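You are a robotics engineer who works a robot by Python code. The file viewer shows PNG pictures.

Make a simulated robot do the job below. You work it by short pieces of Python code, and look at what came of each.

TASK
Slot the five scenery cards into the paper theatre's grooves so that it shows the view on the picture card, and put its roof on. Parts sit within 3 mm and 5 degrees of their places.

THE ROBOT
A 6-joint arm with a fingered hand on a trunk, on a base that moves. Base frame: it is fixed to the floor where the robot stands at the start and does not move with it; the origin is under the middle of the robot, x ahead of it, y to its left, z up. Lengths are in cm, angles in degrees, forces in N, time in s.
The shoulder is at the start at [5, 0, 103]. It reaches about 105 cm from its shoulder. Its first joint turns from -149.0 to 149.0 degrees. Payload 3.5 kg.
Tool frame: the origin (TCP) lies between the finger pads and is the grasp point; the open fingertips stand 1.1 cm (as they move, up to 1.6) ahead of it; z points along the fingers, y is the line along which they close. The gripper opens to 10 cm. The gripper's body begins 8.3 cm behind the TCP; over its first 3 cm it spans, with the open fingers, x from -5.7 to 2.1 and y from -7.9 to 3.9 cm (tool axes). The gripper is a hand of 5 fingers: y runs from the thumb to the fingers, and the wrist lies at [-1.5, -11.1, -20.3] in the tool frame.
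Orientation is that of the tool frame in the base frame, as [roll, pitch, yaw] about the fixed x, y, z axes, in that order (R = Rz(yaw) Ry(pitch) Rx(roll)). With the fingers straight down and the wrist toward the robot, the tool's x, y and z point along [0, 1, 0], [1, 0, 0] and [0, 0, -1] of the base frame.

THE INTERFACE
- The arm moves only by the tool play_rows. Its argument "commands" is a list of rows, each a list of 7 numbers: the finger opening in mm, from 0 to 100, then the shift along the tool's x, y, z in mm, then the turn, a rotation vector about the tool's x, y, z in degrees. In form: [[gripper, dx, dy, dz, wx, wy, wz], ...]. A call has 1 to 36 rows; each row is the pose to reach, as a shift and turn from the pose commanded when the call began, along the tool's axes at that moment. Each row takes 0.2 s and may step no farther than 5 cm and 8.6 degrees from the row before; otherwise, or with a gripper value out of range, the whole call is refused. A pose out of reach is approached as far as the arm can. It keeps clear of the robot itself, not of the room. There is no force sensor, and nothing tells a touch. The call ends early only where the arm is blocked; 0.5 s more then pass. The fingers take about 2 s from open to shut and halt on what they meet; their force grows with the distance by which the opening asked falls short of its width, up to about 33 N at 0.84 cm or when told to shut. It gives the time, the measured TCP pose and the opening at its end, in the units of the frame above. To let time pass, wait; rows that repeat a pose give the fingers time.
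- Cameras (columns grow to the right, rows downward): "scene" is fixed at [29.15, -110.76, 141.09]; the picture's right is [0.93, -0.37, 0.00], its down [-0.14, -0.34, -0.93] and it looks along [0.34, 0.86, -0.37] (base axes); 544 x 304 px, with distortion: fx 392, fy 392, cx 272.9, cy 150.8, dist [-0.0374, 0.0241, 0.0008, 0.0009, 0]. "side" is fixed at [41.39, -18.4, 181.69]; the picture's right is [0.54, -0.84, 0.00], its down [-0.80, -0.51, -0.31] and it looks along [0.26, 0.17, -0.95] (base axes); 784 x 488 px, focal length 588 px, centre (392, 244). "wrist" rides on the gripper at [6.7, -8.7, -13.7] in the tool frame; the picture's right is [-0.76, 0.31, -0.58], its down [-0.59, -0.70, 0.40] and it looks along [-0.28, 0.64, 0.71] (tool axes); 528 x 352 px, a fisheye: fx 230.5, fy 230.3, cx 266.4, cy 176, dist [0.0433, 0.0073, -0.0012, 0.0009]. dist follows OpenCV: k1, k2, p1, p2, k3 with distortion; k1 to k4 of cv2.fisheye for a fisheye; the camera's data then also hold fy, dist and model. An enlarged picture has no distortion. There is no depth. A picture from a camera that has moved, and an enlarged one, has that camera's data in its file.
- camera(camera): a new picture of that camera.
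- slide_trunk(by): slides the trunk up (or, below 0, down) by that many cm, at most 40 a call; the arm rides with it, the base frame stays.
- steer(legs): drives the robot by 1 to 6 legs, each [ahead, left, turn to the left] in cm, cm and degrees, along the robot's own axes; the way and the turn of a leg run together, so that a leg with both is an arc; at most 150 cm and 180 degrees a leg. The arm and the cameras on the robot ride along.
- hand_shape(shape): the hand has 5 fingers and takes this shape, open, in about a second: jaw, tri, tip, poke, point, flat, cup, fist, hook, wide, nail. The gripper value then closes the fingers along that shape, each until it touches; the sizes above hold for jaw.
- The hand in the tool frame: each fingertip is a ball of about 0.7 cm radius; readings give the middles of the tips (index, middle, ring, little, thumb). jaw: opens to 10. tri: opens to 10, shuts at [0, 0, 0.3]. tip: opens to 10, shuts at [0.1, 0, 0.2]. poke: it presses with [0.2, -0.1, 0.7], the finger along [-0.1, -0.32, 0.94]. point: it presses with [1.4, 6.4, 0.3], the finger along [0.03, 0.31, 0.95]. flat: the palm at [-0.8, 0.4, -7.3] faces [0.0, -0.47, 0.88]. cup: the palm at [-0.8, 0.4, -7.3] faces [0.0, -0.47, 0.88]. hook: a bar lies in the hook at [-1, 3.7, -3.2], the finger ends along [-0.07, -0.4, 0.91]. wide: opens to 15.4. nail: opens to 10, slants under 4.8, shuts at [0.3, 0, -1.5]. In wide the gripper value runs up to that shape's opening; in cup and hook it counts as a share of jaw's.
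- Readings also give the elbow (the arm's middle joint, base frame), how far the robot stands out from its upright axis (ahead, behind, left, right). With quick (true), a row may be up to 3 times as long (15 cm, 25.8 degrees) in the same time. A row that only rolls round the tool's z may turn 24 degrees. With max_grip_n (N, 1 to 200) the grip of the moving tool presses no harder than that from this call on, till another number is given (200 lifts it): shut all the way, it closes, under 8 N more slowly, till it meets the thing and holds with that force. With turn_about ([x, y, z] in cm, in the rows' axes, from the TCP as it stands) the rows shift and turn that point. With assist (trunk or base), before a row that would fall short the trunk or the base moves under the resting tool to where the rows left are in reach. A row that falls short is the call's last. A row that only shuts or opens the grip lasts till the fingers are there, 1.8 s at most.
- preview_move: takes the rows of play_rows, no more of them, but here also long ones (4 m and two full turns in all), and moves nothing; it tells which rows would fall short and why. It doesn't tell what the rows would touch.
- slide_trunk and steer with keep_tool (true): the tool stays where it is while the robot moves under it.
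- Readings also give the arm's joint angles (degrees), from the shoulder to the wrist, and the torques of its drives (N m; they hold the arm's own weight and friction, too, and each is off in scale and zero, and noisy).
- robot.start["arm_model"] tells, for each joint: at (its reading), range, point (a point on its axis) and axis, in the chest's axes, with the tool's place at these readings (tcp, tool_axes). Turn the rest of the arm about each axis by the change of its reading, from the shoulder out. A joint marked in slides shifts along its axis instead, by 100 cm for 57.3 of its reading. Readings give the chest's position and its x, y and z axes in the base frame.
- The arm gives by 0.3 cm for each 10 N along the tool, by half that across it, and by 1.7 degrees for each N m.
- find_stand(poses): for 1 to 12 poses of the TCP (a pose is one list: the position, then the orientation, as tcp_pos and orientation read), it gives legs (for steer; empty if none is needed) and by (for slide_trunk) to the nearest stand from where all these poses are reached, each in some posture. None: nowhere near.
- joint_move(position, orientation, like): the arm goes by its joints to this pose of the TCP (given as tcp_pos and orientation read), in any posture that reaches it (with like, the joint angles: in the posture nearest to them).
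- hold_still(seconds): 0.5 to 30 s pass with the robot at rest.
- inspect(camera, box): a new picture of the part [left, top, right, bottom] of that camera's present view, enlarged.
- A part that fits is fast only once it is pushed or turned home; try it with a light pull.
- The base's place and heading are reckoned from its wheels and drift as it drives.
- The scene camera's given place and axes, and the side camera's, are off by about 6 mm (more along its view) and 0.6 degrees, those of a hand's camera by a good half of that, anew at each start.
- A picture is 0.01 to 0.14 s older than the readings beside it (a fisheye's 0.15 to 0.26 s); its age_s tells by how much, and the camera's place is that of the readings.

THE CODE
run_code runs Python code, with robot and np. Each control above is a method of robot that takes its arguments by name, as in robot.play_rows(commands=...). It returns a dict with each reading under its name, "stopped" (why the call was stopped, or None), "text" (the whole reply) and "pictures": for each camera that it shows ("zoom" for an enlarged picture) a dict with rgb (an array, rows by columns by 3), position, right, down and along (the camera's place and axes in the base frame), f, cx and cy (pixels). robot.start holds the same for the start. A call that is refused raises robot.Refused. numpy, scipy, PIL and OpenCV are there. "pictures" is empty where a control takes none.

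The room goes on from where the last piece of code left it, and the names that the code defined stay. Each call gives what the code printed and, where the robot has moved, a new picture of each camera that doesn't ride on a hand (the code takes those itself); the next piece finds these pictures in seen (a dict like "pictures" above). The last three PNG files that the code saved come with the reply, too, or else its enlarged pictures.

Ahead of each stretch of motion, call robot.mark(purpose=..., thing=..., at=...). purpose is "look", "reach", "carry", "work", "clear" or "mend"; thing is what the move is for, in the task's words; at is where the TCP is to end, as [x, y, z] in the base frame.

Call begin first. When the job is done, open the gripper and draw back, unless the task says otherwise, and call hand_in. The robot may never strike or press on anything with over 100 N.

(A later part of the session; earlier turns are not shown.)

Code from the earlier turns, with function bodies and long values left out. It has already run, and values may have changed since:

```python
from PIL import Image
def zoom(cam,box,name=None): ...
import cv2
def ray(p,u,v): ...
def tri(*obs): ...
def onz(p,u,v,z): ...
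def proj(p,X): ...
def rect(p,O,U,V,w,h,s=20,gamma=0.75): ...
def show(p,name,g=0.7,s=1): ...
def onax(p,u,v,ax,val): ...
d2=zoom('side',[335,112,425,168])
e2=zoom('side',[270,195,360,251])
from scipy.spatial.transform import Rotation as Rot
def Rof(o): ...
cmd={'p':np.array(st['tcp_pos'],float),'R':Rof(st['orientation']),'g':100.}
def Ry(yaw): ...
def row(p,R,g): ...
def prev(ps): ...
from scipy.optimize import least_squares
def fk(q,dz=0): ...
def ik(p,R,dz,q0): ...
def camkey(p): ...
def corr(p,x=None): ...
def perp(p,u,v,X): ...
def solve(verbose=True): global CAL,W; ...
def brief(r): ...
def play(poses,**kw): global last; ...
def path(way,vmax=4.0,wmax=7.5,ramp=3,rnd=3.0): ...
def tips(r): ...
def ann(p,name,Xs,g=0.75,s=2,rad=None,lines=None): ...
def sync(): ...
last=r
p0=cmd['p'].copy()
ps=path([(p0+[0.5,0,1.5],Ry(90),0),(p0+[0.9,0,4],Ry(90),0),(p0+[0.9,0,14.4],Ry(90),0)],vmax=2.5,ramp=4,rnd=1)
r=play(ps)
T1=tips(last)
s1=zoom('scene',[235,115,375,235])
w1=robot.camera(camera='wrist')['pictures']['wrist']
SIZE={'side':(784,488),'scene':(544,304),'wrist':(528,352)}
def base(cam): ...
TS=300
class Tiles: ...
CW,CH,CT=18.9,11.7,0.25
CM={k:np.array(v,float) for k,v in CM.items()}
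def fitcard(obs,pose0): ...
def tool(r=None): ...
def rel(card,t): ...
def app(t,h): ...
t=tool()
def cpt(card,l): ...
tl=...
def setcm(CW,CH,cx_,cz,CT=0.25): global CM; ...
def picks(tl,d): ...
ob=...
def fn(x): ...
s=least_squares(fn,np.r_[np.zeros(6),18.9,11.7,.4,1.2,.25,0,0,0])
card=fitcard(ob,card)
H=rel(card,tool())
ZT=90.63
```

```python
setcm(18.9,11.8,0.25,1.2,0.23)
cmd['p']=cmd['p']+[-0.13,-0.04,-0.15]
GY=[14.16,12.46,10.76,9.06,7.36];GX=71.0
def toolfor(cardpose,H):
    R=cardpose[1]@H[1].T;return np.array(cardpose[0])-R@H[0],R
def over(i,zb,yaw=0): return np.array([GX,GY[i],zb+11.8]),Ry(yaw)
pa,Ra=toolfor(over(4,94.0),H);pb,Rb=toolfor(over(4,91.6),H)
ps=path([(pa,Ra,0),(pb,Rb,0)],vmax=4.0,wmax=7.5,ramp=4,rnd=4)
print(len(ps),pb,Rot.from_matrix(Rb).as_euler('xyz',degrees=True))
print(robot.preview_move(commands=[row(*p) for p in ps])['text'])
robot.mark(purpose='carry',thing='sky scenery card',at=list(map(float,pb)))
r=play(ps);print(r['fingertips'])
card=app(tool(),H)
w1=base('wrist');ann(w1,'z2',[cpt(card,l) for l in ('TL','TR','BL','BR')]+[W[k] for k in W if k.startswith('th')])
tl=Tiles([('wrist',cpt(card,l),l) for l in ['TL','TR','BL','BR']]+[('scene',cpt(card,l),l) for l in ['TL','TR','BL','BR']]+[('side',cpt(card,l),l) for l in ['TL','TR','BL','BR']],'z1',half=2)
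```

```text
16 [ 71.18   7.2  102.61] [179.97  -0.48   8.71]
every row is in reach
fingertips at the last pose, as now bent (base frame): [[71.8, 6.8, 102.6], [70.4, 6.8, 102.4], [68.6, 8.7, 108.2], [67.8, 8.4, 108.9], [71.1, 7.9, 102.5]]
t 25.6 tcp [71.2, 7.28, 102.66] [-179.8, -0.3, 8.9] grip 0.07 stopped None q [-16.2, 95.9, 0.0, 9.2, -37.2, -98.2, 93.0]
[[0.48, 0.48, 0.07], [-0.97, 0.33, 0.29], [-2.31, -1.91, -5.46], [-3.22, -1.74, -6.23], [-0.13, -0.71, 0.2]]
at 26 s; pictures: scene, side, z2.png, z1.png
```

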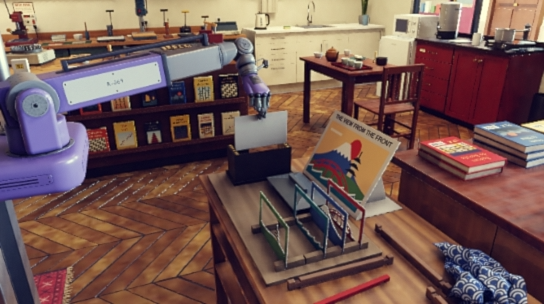

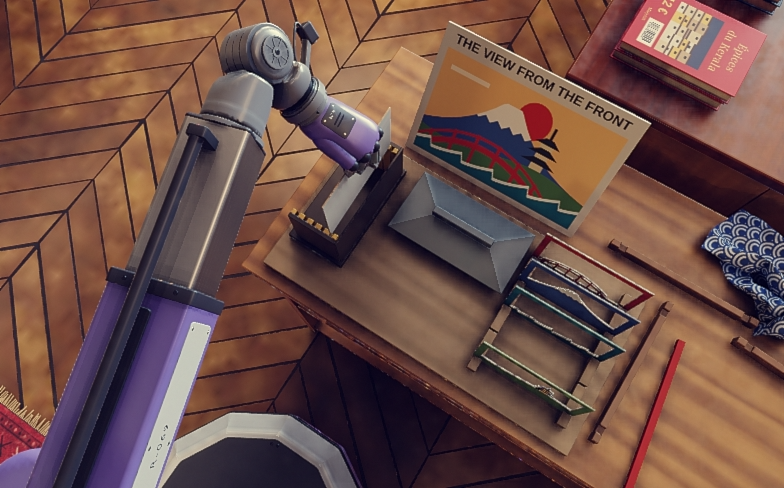

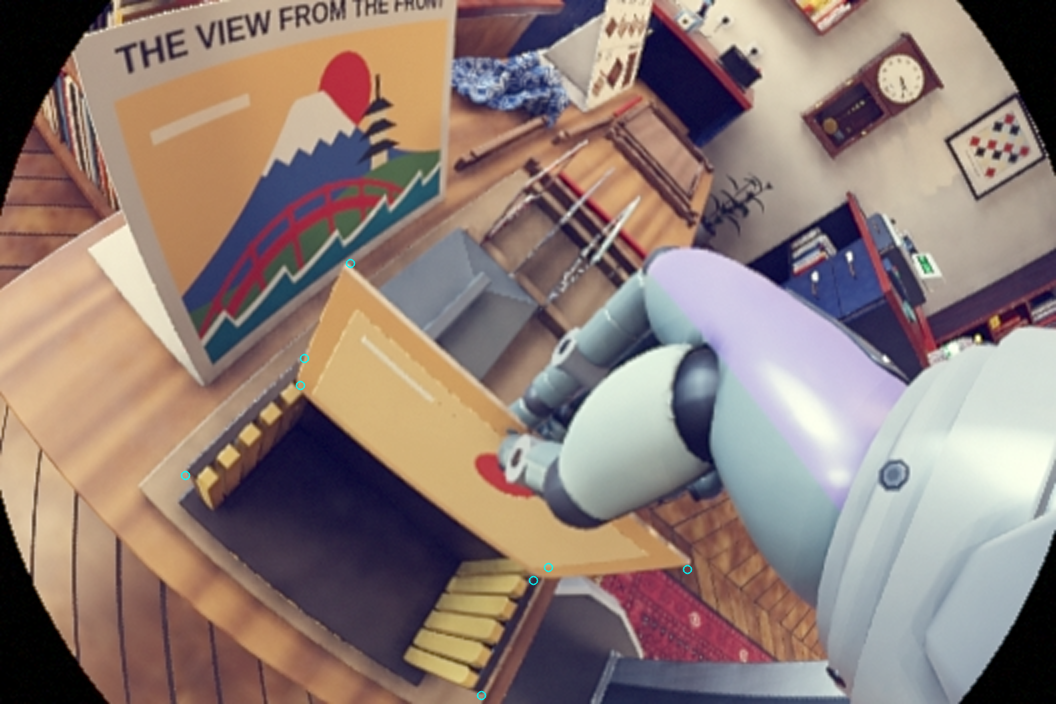

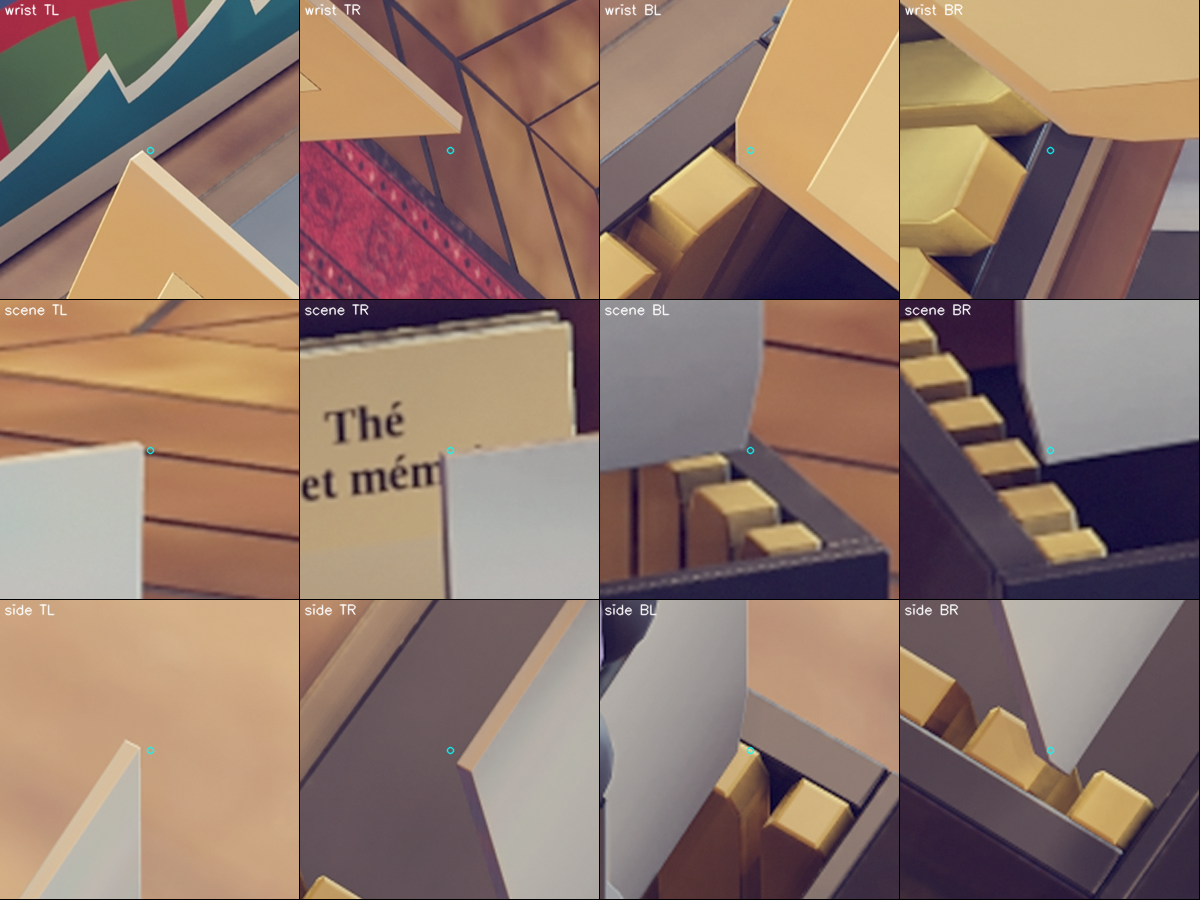

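```python
for nm,a1,a2 in [('near in-front',(1090,528),(1104,771)),('near in-back',(1105,546),(1154,803)),('far in-front',(748,531),(773,820)),('far in-back',(763,548),(822,851)),('far out-front',(806,523),(806,779))]:
    o=[tl.ob(*a1)[1],tl.ob(*a2)[1]];print(nm,*tri(*[(corr(q),u,v) for q,u,v in o]))
ob=picks(tl,[('TLb',143,446),('TRb',447,457),('BLb',747,448),('BRb',1046,463),('TLf',126,740),('TLb',140,748),('TRf',458,762),('TRb',472,770),('BLb',739,752),('BRb',1067,773)])
cardm=fitcard(ob,card)
def report(card,i):
    for l in('TL','TR','BL','BR'): print(l,cpt(card,l))
    print('bottom mid err',(cpt(card,'BL')+cpt(card,'BR'))/2-[GX,GY[i],ZT],'rot',Rot.from_matrix(card[1]@Ry(0).T).as_rotvec(degrees=True))
report(cardm,4);rel(cardm,tool())
obw=picks(tl,[('TLf',130,160),('TRf',460,132),('BLf',736,163),('BRf',1068,132)])
cw=fitcard(obw,card);report(cw,4);rel(cw,tool())
```

```text
near in-front [62.15  6.96 90.68] [0.01, 0.01]
near in-back [62.11  6.11 90.76] [0.01, 0.01]
far in-front [79.89  6.95 90.68] [0.02, 0.02]
far in-back [79.78  6.13 90.77] [0.01, 0.01]
far out-front [80.68  6.9  90.69] [0.05, 0.05]
res [0.03 0.07 0.08 0.09 0.05 0.05 0.03 0.02 0.02 0.05]
TL [ 80.37   7.68 103.43]
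TR [ 61.48   7.13 103.5 ]
BL [80.08  7.71 91.64]
BR [61.69  7.18 91.7 ]
bottom mid err [-0.12  0.09  1.04] rot [0.21 0.2  1.67]
in hand [-0.25 -0.17 -0.81] [ 0.   -0.47  7.23]
res [0.01 0.01 0.02 0.02]
TL [ 80.51   7.71 103.45]
TR [ 61.62   7.08 103.64]
BL [80.14  7.66 91.65]
BR [61.76  7.05 91.84]
bottom mid err [-0.05 -0.    1.12] rot [-0.17  0.56  1.9 ]
in hand [-0.11 -0.14 -0.89] [-0.34 -0.86  7.  ]
at 26 s; pictures: none, as the robot has not moved
```

```python
GY=[14.14,12.44,10.74,9.04,7.34];ZT=90.68
def correct(cardm,target):
    """tool command that takes the measured card pose to the target"""
    D=target[1]@cardm[1].T
    return np.array(target[0])+D@(cmd['p']-cardm[0]),D@cmd['R']
def avg(c1,c2,w=.5):
    dv=Rot.from_matrix(c2[1]@c1[1].T).as_rotvec()
    return c1[0]+(c2[0]-c1[0])*w,Rot.from_rotvec(dv*w).as_matrix()@c1[1]
cm=avg(cardm,cw,.25)
p1,R1=correct(cm,over(4,91.35));p2,R2=correct(cm,over(4,89.0))
H=rel(cm,(cmd['p'],cmd['R']))
robot.mark(purpose='carry',thing='sky scenery card',at=list(map(float,p2)))
ps=[(p1,R1,0)]+[(p1+(p2-p1)*t,R1,0) for t in (0.15,0.35,0.6,0.85,1)]
r=play(ps);print(r['fingertips'])
card=app((cmd['p'],cmd['R']),H)
def gp(i,side,z=None): return np.array([GX+side*9.3,GY[i],ZT if z is None else z])
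def outline(card,face='b'): return [cpt(card,l+face) for l in('TL','SL','BL','BR','SR','TR','TL')]
tl=Tiles([('scene',cpt(card,l),l) for l in ['TL','TR']]+[('side',cpt(card,l),l) for l in ['TL','TR']]+[('wrist',gp(4,1),'L'),('wrist',gp(4,-1),'R'),('side',gp(4,1),'L'),('side',gp(4,-1),'R')],'z1',half=2)
```

```text
in hand [-0.18 -0.24 -0.87] [ 0.13 -0.75  6.98]
t 27.2 tcp [71.35, 7.13, 100.03] [179.8, -0.5, 6.8] grip 0.13 stopped None q [-16.1, 93.5, 0.0, 9.4, -37.1, -97.4, 96.2]
[[0.48, 0.48, 0.07], [-1.03, 0.41, 0.31], [-2.31, -1.91, -5.46], [-3.22, -1.74, -6.23], [-0.23, -0.72, 0.2]]
at 27 s; pictures: scene, side, z1.png
```

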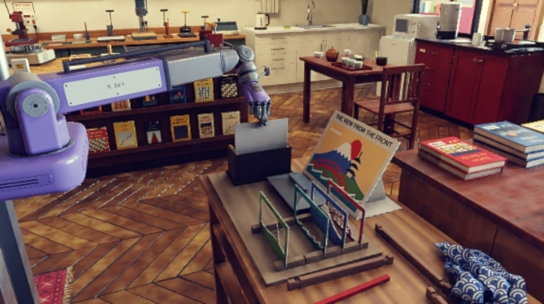

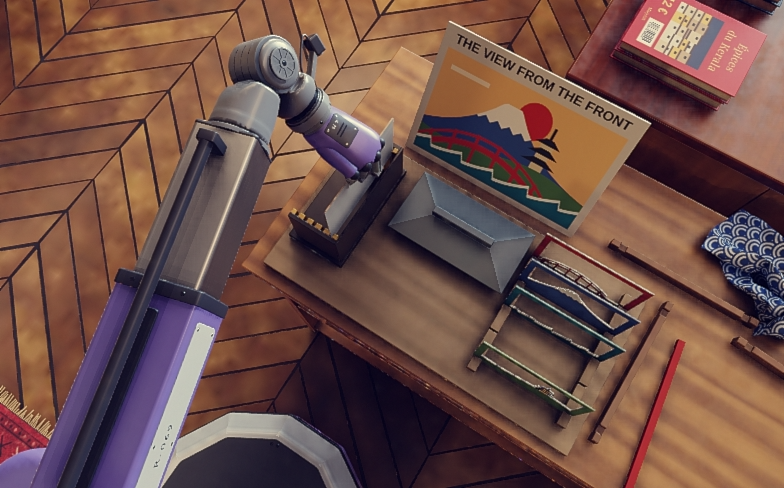

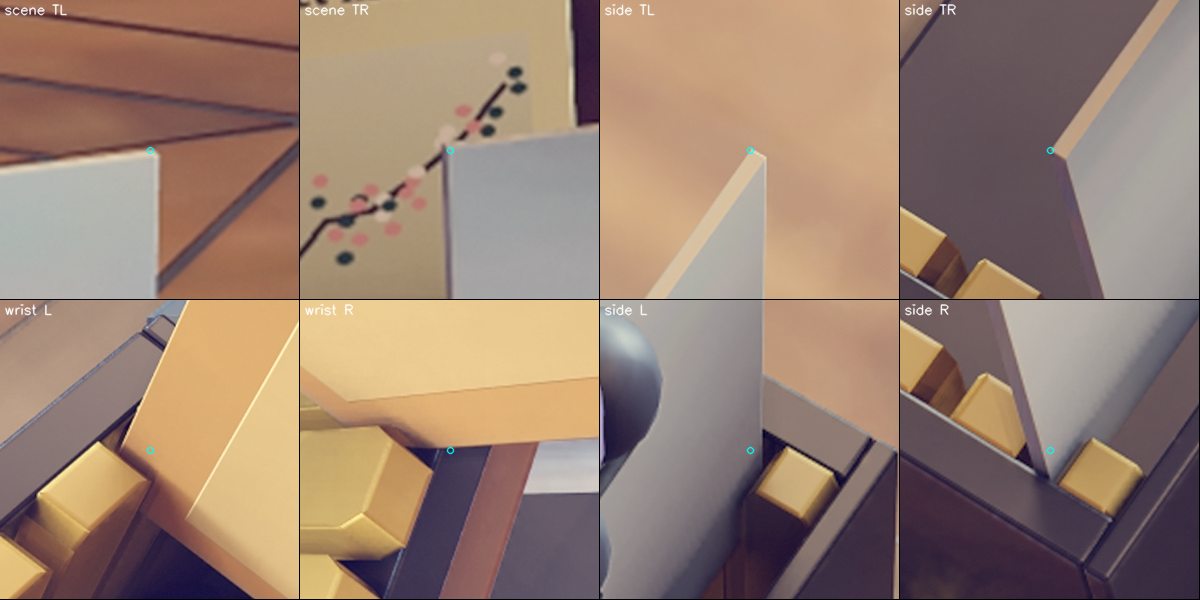

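```python
p3=cmd['p']+[-0.03,0.08,-8.0]
robot.mark(purpose='carry',thing='sky scenery card',at=list(map(float,p3)))
r=play(path([(p3,cmd['R'],0)],vmax=1.6,ramp=2));print(r['fingertips'],r['joint torques'])
card=app((cmd['p'],cmd['R']),H)
tl=Tiles([('scene',cpt(card,l),l) for l in ['TL','TR']]+[('side',cpt(card,l),l) for l in ['TL','TR']]+[('wrist',cpt(card,'BL'),'BL'),('wrist',cpt(card,'BR'),'BR'),('scene',tips(last)[1],'tip'),('wrist',tips(last)[0],'tip')],'z1',half=2.5)
```

```text
t 29.2 tcp [71.22, 7.33, 92.22] [179.8, -0.6, 6.8] grip 0.14 stopped None q [-16.3, 86.5, 0.0, 9.4, -36.8, -91.9, 100.6]
[[0.48, 0.48, 0.07], [-1.03, 0.41, 0.31], [-2.31, -1.91, -5.46], [-3.22, -1.74, -6.23], [-0.23, -0.72, 0.2]] [0.16, 15.4, -1.18, -1.78, -0.21, 0.01, -0.16]
at 29 s; pictures: scene, side, z1.png
```

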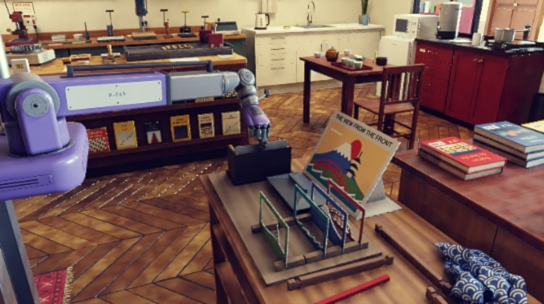

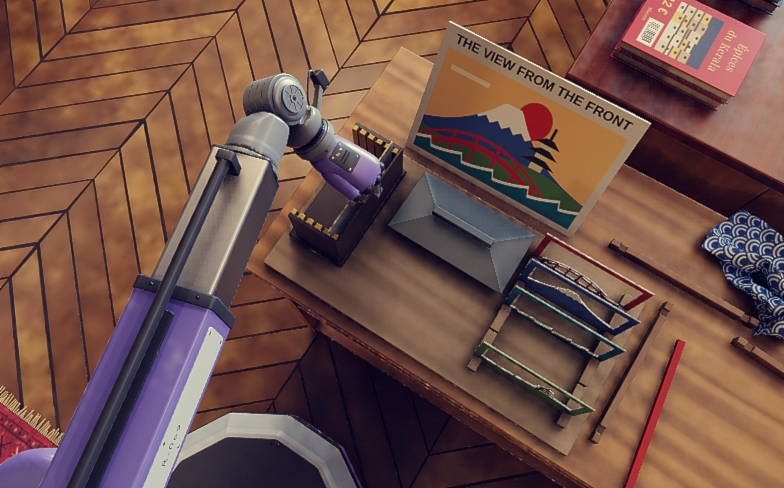

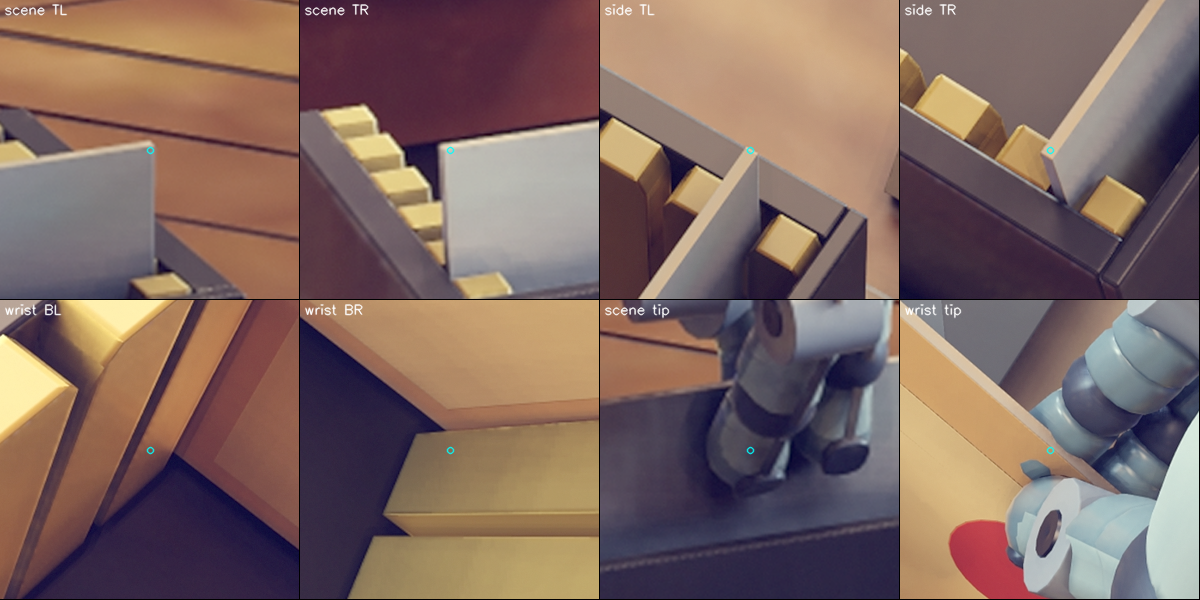

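```python
def release(dy=0.0):
    p=cmd['p'].copy();R=cmd['R']
    return play([(p+[0,dy,0],R,7)]*2)
def fetch(name,tg,force=16):
    p=cmd['p'].copy();R=cmd['R'];tg=np.array(tg,float)
    robot.mark(purpose='reach',thing=name,at=list(map(float,tg)))
    ps=path([(p+[0,0,6.0],R,10),(tg+[0,0,7.5],Ry(90),20),(tg,Ry(90),20)],vmax=4.2,wmax=8.0,ramp=4,rnd=4.0)
    print(len(ps));return play(ps,max_grip_n=force)
robot.mark(purpose='clear',thing='sky scenery card',at=list(map(float,cmd['p'])))
r=release();print(r['fingertips'])
bc=(W['bL']+W['bR'])/2
r=fetch('mountain scenery card',[75.35,bc[1],90.75]);print(r['fingertips'])
tl=Tiles([('scene',np.array([GX+s*9.45,GY[4],92.35]),'T') for s in (1,-1)]+[('side',np.array([GX+s*9.45,GY[4],92.35]),'T') for s in (1,-1)]+[('wrist',W['bL'],'bL'),('wrist',W['bR'],'bR'),('scene',bc,'tip'),('wrist',bc,'tip')],'z1',half=2.5)
```

```text
t 30.3 tcp [71.18, 7.37, 92.2] [179.8, -0.5, 6.9] grip 1.1 stopped None q [-16.3, 86.4, 0.0, 9.4, -36.8, -91.9, 100.5]
[[0.45, 0.85, 0.24], [-0.95, 0.65, 0.23], [-2.19, -1.86, -5.42], [-3.22, -1.74, -6.23], [-0.09, -0.98, 0.14]]
17
t 34.8 tcp [75.41, -31.93, 90.67] [179.9, 0.0, 89.9] grip 2.08 stopped None q [30.1, 85.3, 0.0, 10.9, 22.5, -53.5, -38.4]
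[[0.94, 1.72, 0.3], [-0.84, 1.68, 0.29], [-2.31, -1.73, -4.13], [-3.3, -1.6, -4.9], [0.04, -1.75, 0.27]]
at 35 s; pictures: scene, side, z1.png
```

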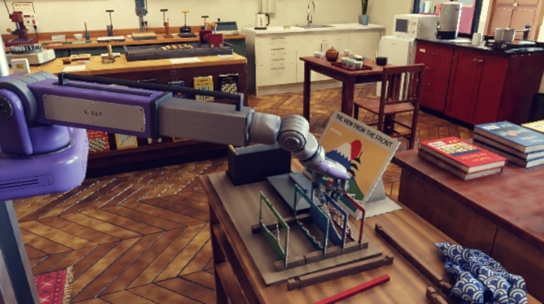

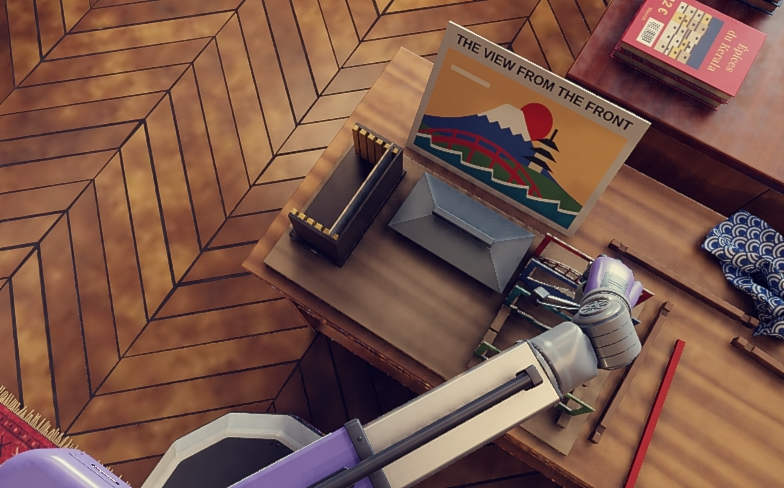

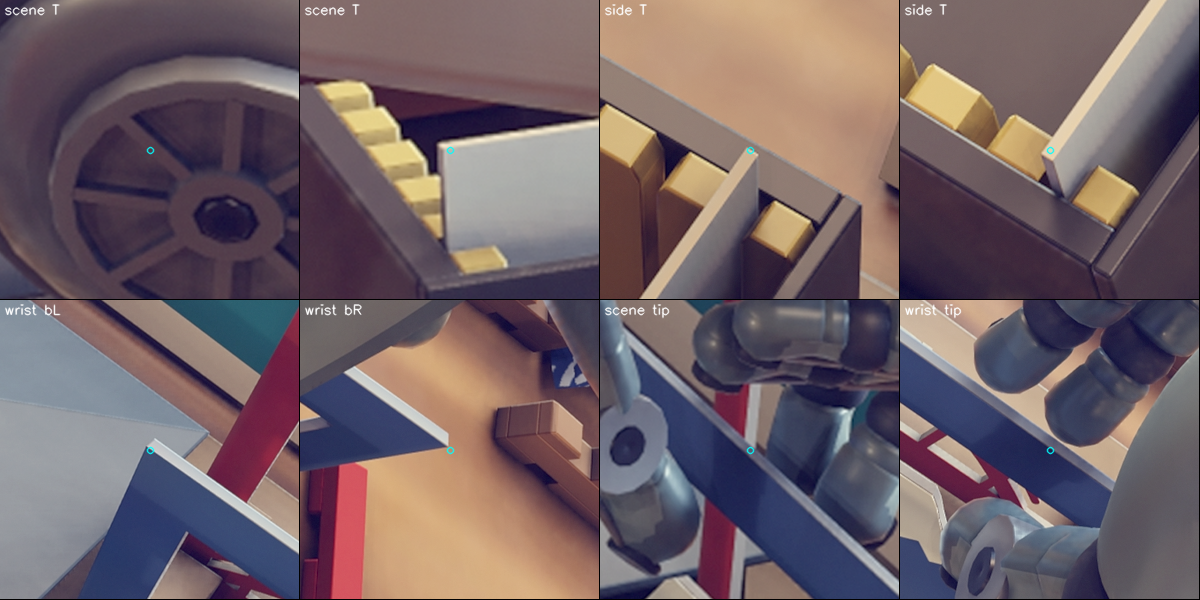

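```python
def grab(name,dx=-0.25,force=16):
    p0=cmd['p'].copy();R=cmd['R']
    r=play([(p0,R,0)]*2,max_grip_n=force);print(r['fingertips'])
    return r
def lift(name,dx=-0.25):
    p0=cmd['p'].copy();R=cmd['R']
    robot.mark(purpose='carry',thing=name,at=list(map(float,p0+[dx,0,14.4])))
    r=play(path([(p0+[dx,0,1.8],R,0),(p0+[dx,0,14.4],R,0)],vmax=2.8,ramp=4,rnd=1));print(r['fingertips'])
    return r
r=grab('mountain scenery card')
tl=Tiles([('wrist',W['bL'],'bL'),('wrist',W['bR'],'bR'),('scene',bc,'tip'),('wrist',bc,'tip')],'z1',half=2.5)
if r['grip_width']<0.28:
    r=lift('mountain scenery card')
    H0=(np.array([-0.1,-0.15,-0.8]),Rot.from_rotvec([0,0,4],degrees=True).as_matrix())
    card=app((cmd['p'],cmd['R']),H0)
    w1=base('wrist');ann(w1,'z3',[cpt(card,l) for l in ('TL','TR','BL','BR')])
    tl=Tiles([('wrist',cpt(card,l),l) for l in ['TL','TR','BL','BR']]+[('scene',cpt(card,l),l) for l in ['TL','TR','BL','BR']],'z2',half=2.5)
```

```text
t 36.3 tcp [75.42, -31.88, 90.7] [179.9, 0.0, 89.9] grip 0.55 stopped None q [30.0, 85.3, 0.0, 10.9, 22.5, -53.5, -38.3]
[[0.95, 1.1, 0.21], [-0.86, 0.8, 0.37], [-2.31, -1.73, -4.13], [-3.3, -1.6, -4.9], [0.03, -0.87, 0.27]]
at 36 s; pictures: scene, side, z1.png
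```

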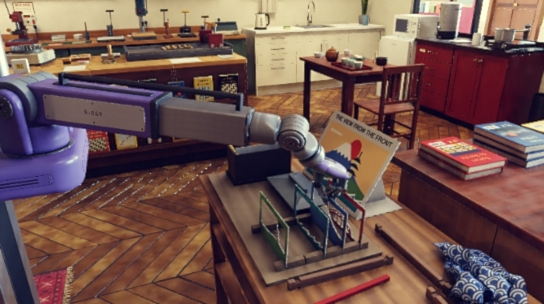

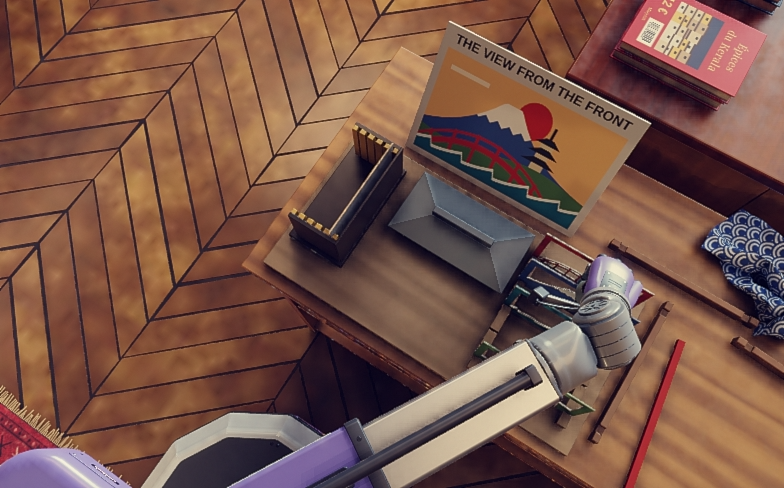

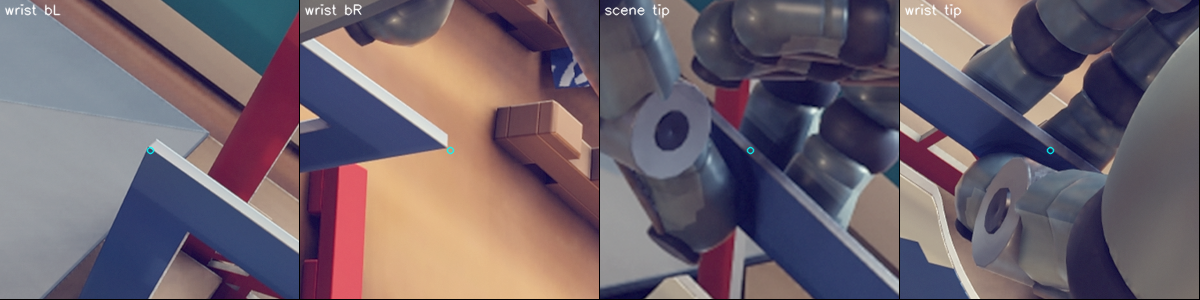

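```python
r=robot.hold_still(seconds=0.5);last=r;brief(r);print(r['fingertips'])
tl=Tiles([('wrist',W['bL'],'bL'),('wrist',W['bR'],'bR'),('scene',bc,'tip'),('wrist',bc,'tip')],'z1',half=2.5)
```

```text
t 36.8 tcp [75.42, -31.88, 90.68] [179.9, 0.0, 89.9] grip 0.46 stopped None q [30.0, 85.3, 0.0, 10.9, 22.5, -53.5, -38.3]
[[0.81, 1.21, 0.45], [-0.95, 0.75, 0.41], [-2.31, -1.73, -4.13], [-3.3, -1.6, -4.9], [-0.01, -0.72, 0.2]]
at 37 s; pictures: scene, side, z1.png
```

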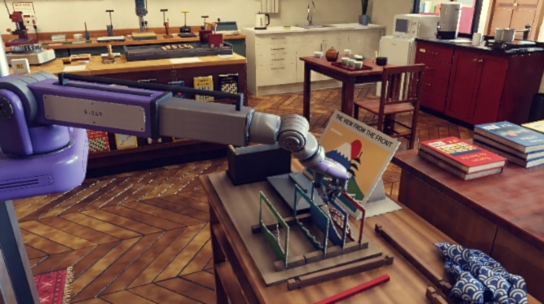

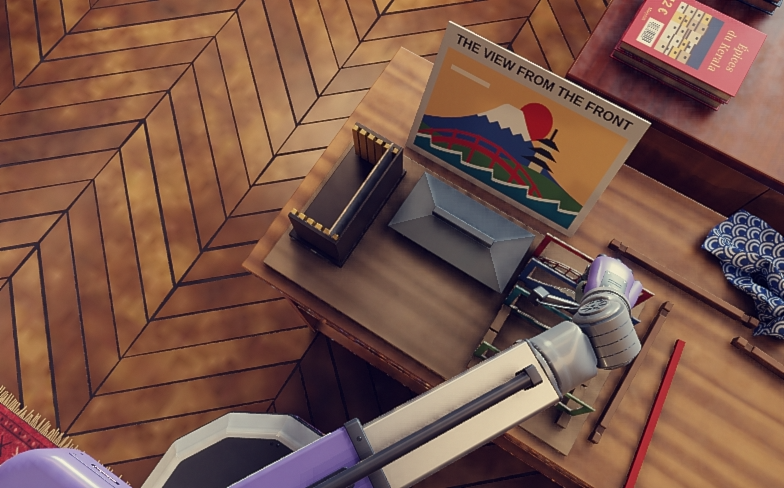

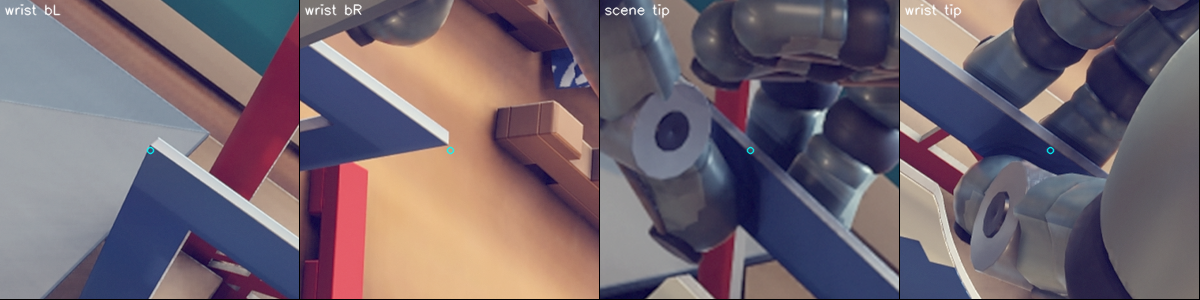

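```python
r=grab('mountain scenery card',force=25)
tl=Tiles([('wrist',W['bL'],'bL'),('wrist',W['bR'],'bR'),('scene',bc,'tip'),('wrist',bc,'tip')],'z1',half=2.5)
```

```text
t 37.3 tcp [75.42, -31.88, 90.7] [179.9, 0.0, 89.9] grip 0.43 stopped None q [30.0, 85.3, 0.0, 10.9, 22.5, -53.5, -38.3]
[[0.86, 1.13, 0.31], [-0.95, 0.75, 0.41], [-2.17, -1.56, -4.06], [-3.3, -1.6, -4.9], [0.04, -0.87, 0.32]]
at 37 s; pictures: scene, side, z1.png
```

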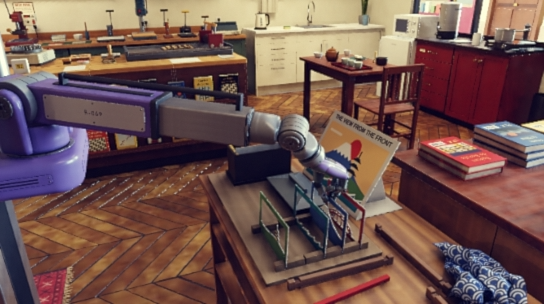

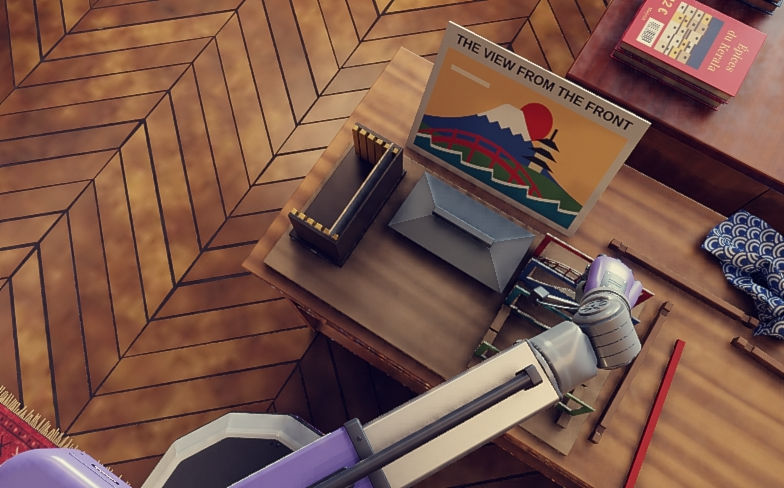

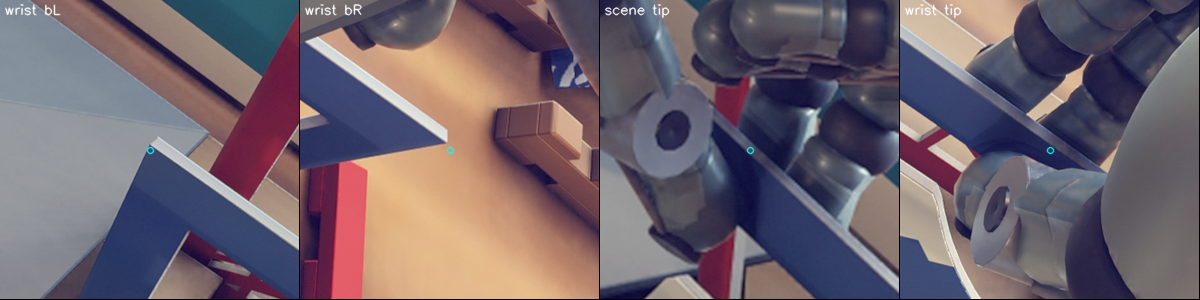

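```python
robot.mark(purpose='mend',thing='mountain scenery card',at=list(map(float,cmd['p'])))
p0=cmd['p']+[0.1,0,0];R=cmd['R']
r=play([(p0,R,14)]*2+[(p0,R,0)]*3,max_grip_n=25);print(r['fingertips'])
tl=Tiles([('wrist',W['bL'],'bL'),('wrist',W['bR'],'bR'),('scene',bc,'tip'),('wrist',bc,'tip')],'z1',half=2.5)
```

```text
t 39.6 tcp [75.41, -31.9, 90.69] [179.9, 0.0, 89.9] grip 0.0 stopped None q [30.0, 85.3, 0.0, 10.9, 22.4, -53.5, -38.3]
[[1.12, 0.46, 0.2], [-0.77, 0.47, 0.36], [-2.28, -1.66, -4.63], [-3.18, -1.67, -5.43], [0.11, -0.61, 0.3]]
at 40 s; pictures: scene, side, z1.png
```

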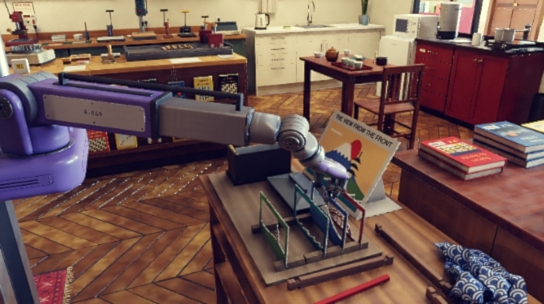

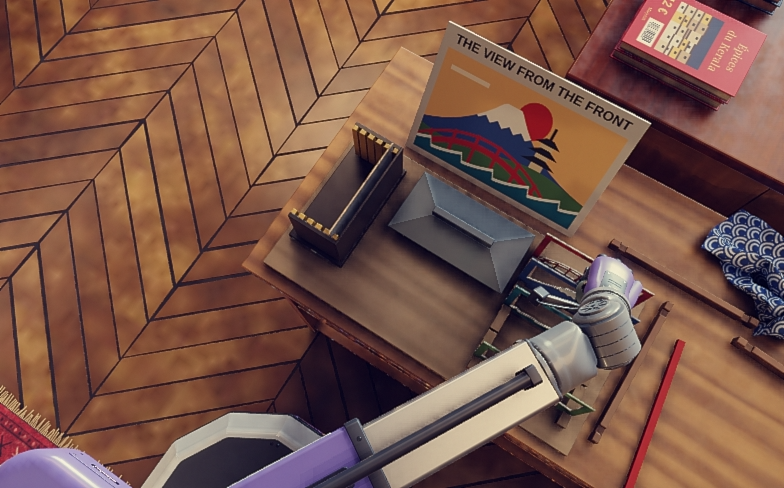

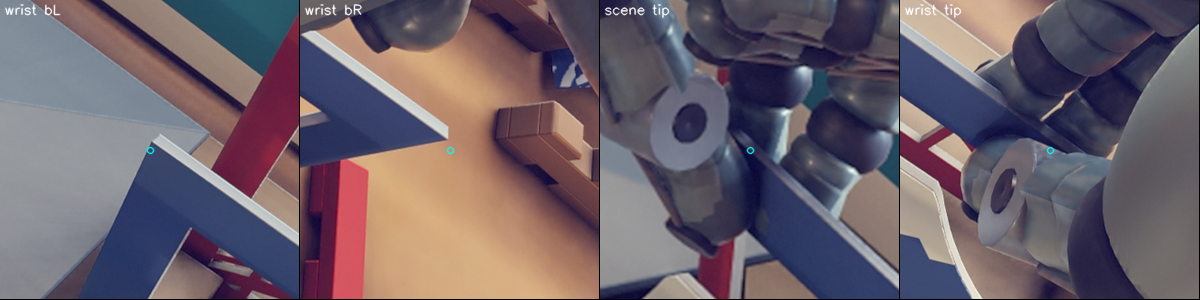

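```python
r=lift('mountain scenery card',dx=-0.4)
H0=(np.array([-0.1,-0.15,-0.8]),Rot.from_rotvec([0,0,5],degrees=True).as_matrix())
card=app(tool(),H0)
w1=base('wrist');ann(w1,'z3',[cpt(card,l) for l in ('TL','TR','BL','BR')])
tl=Tiles([('wrist',cpt(card,l),l) for l in ['TL','TR','BL','BR']],'z2',half=2.5)
```

```text
t 42.1 tcp [75.21, -32.16, 105.13] [179.9, 0.0, 89.9] grip 0.0 stopped None q [30.3, 97.7, 0.0, 10.8, 19.9, -65.2, -33.4]
[[0.69, 0.72, 0.23], [-0.79, 0.4, 0.34], [-2.27, -1.92, -5.52], [-3.17, -1.69, -6.29], [0.11, -0.61, 0.3]]
at 42 s; pictures: scene, side, z3.png, z2.png
```

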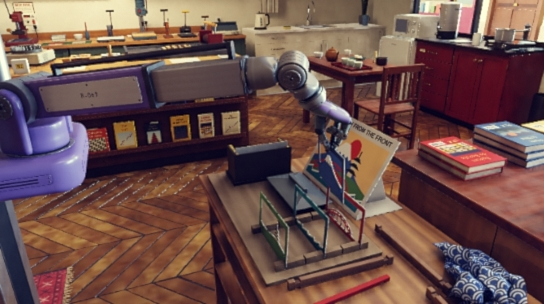

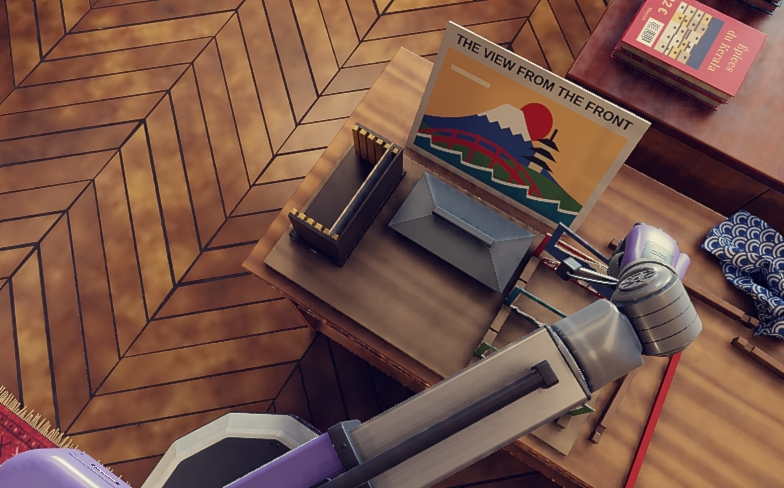

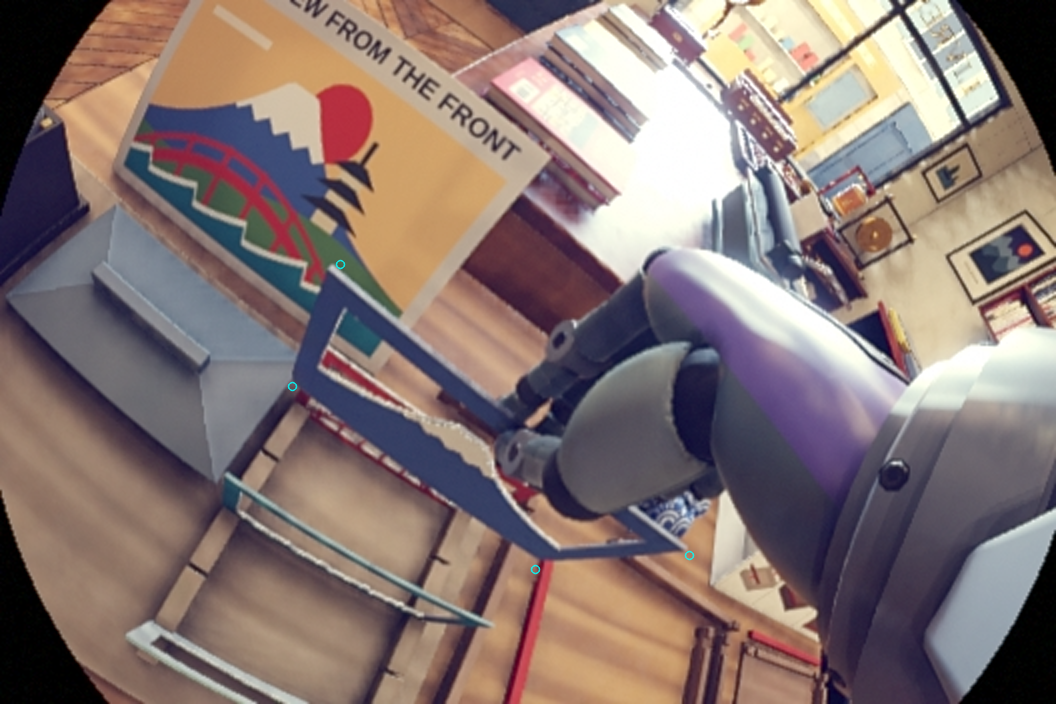

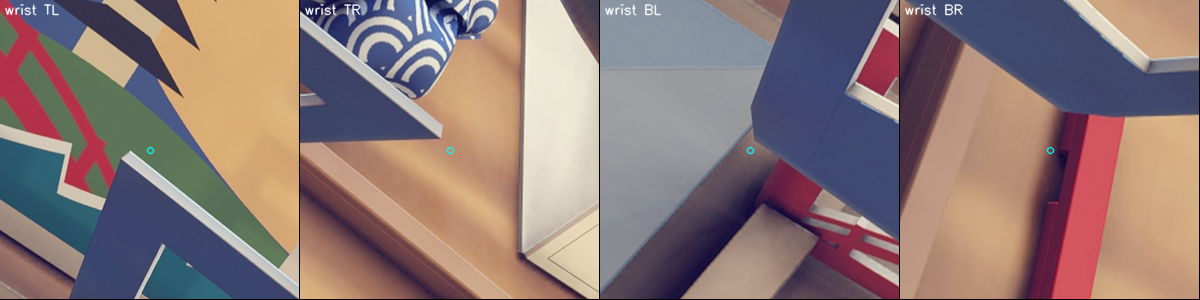

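```python
def inhand(tl,d,card):
    cw=fitcard(picks(tl,d),card);o,Rr=rel(cw,tool())
    return o+[-0.08,-0.05,0.04],Rot.from_rotvec([0.35,0.2,0.0],degrees=True).as_matrix()@Rr
def carry(name,i,H):
    global card,tl
    pa,Ra=toolfor(over(i,94.6),H);pb,Rb=toolfor(over(i,91.6),H)
    ps=path([(pa,Ra,0),(pb,Rb,0)],vmax=4.0,wmax=7.5,ramp=4,rnd=3)
    print(len(ps),pb,Rot.from_matrix(Rb).as_euler('xyz',degrees=True))
    t=robot.preview_move(commands=[row(*p) for p in ps])['text']
    if 'every row is in reach' not in t: print(t);return
    robot.mark(purpose='carry',thing=name,at=list(map(float,pb)))
    r=play(ps);print(r['fingertips'])
    card=app((cmd['p'],cmd['R']),H)
    tl=Tiles([(c,cpt(card,l),l) for c in('wrist','scene','side') for l in ['TL','TR','BL','BR']],'z1',half=2)
H=inhand(tl,[('TLf',121,157),('TRf',441,138),('BLf',753,139),('BRf',1060,110)],card)
carry('mountain scenery card',3,H)
```

```text
res [0.01 0.01 0.01 0.01]
in hand [ 0.16 -0.15 -0.71] [-2.76 -0.82  3.82]
17 [ 70.94   8.87 102.72] [-177.62   -0.71    3.81]
t 46.0 tcp [71.04, 8.84, 102.83] [-177.8, -0.6, 3.8] grip 0.0 stopped None q [-17.1, 96.4, 0.0, 9.8, -34.8, -101.5, 98.1]
[[0.71, 0.6, 0.21], [-0.95, 0.41, 0.36], [-2.27, -1.92, -5.52], [-3.17, -1.69, -6.29], [-0.03, -0.58, 0.34]]
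at 46 s; pictures: scene, side, z1.png
```

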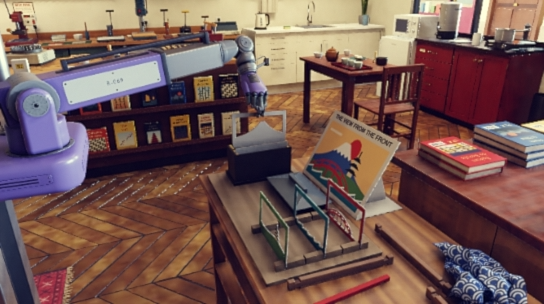

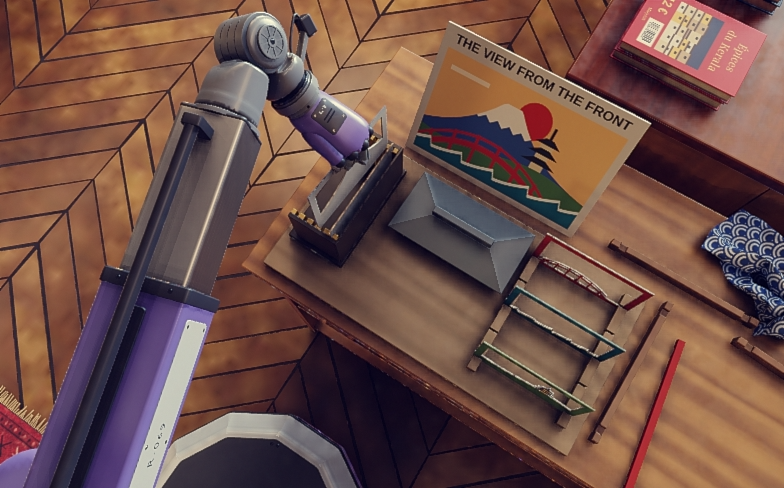

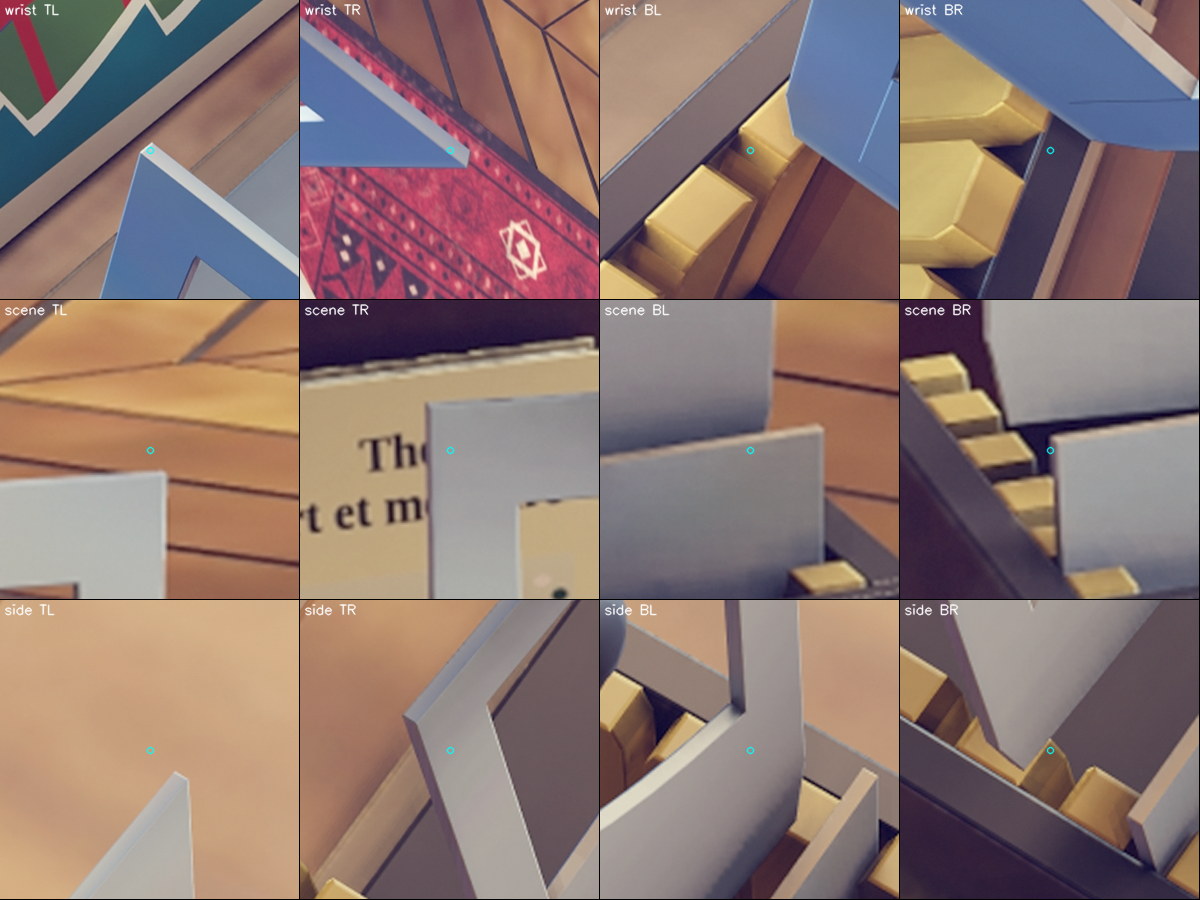

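```python
ob=picks(tl,[('TLb',166,474),('TRb',430,405),('BRb',1007,425),('TLf',175,772),('TLb',188,780),('TRf',404,715),('TRb',416,725),('BLb',797,820),('SLb',804,765),('BRb',1022,770)])
cardm=fitcard(ob,card);report(cardm,3);rel(cardm,tool())
obw=picks(tl,[('TLf',141,152),('TRf',468,166),('BLf',793,135),('BRf',1092,140)])
cw=fitcard(obw,card);report(cw,3);rel(cw,tool())
```

```text
res [0.05 0.06 0.11 0.07 0.07 0.03 0.01 0.05 0.02 0.05]
TL [ 80.35   8.5  103.26]
TR [ 61.49   9.58 103.89]
BL [79.67  8.1  91.48]
BR [61.31  9.15 92.1 ]
bottom mid err [-0.51 -0.42  1.11] rot [-2.08  1.99 -3.24]
in hand [-0.1  -0.23 -0.74] [-4.25 -2.53  7.08]
res [0.01 0.01 0.02 0.02]
TL [ 80.54   8.96 103.28]
TR [ 61.65   9.22 103.85]
BL [79.93  8.4  91.51]
BR [61.54  8.66 92.06]
bottom mid err [-0.26 -0.51  1.1 ] rot [-2.72  1.73 -0.75]
in hand [ 0.08 -0.27 -0.72] [-4.89 -2.33  4.58]
at 46 s; pictures: none, as the robot has not moved
```

```python
tl=Tiles([(c,cpt(card,l),l) for c in('wrist','scene','side') for l in ['TL','TR','BL','BR']],'z1',half=2)
tp=Tiles([(c,card[0]+[0,0,-.5],'grip') for c in('wrist','scene','side')],'z2',half=3,cols=3)
Image.open('z2.png').resize((1500,500),Image.BICUBIC).save('z2.png')
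```

```text
at 46 s; pictures: z1.png, z2.png
```

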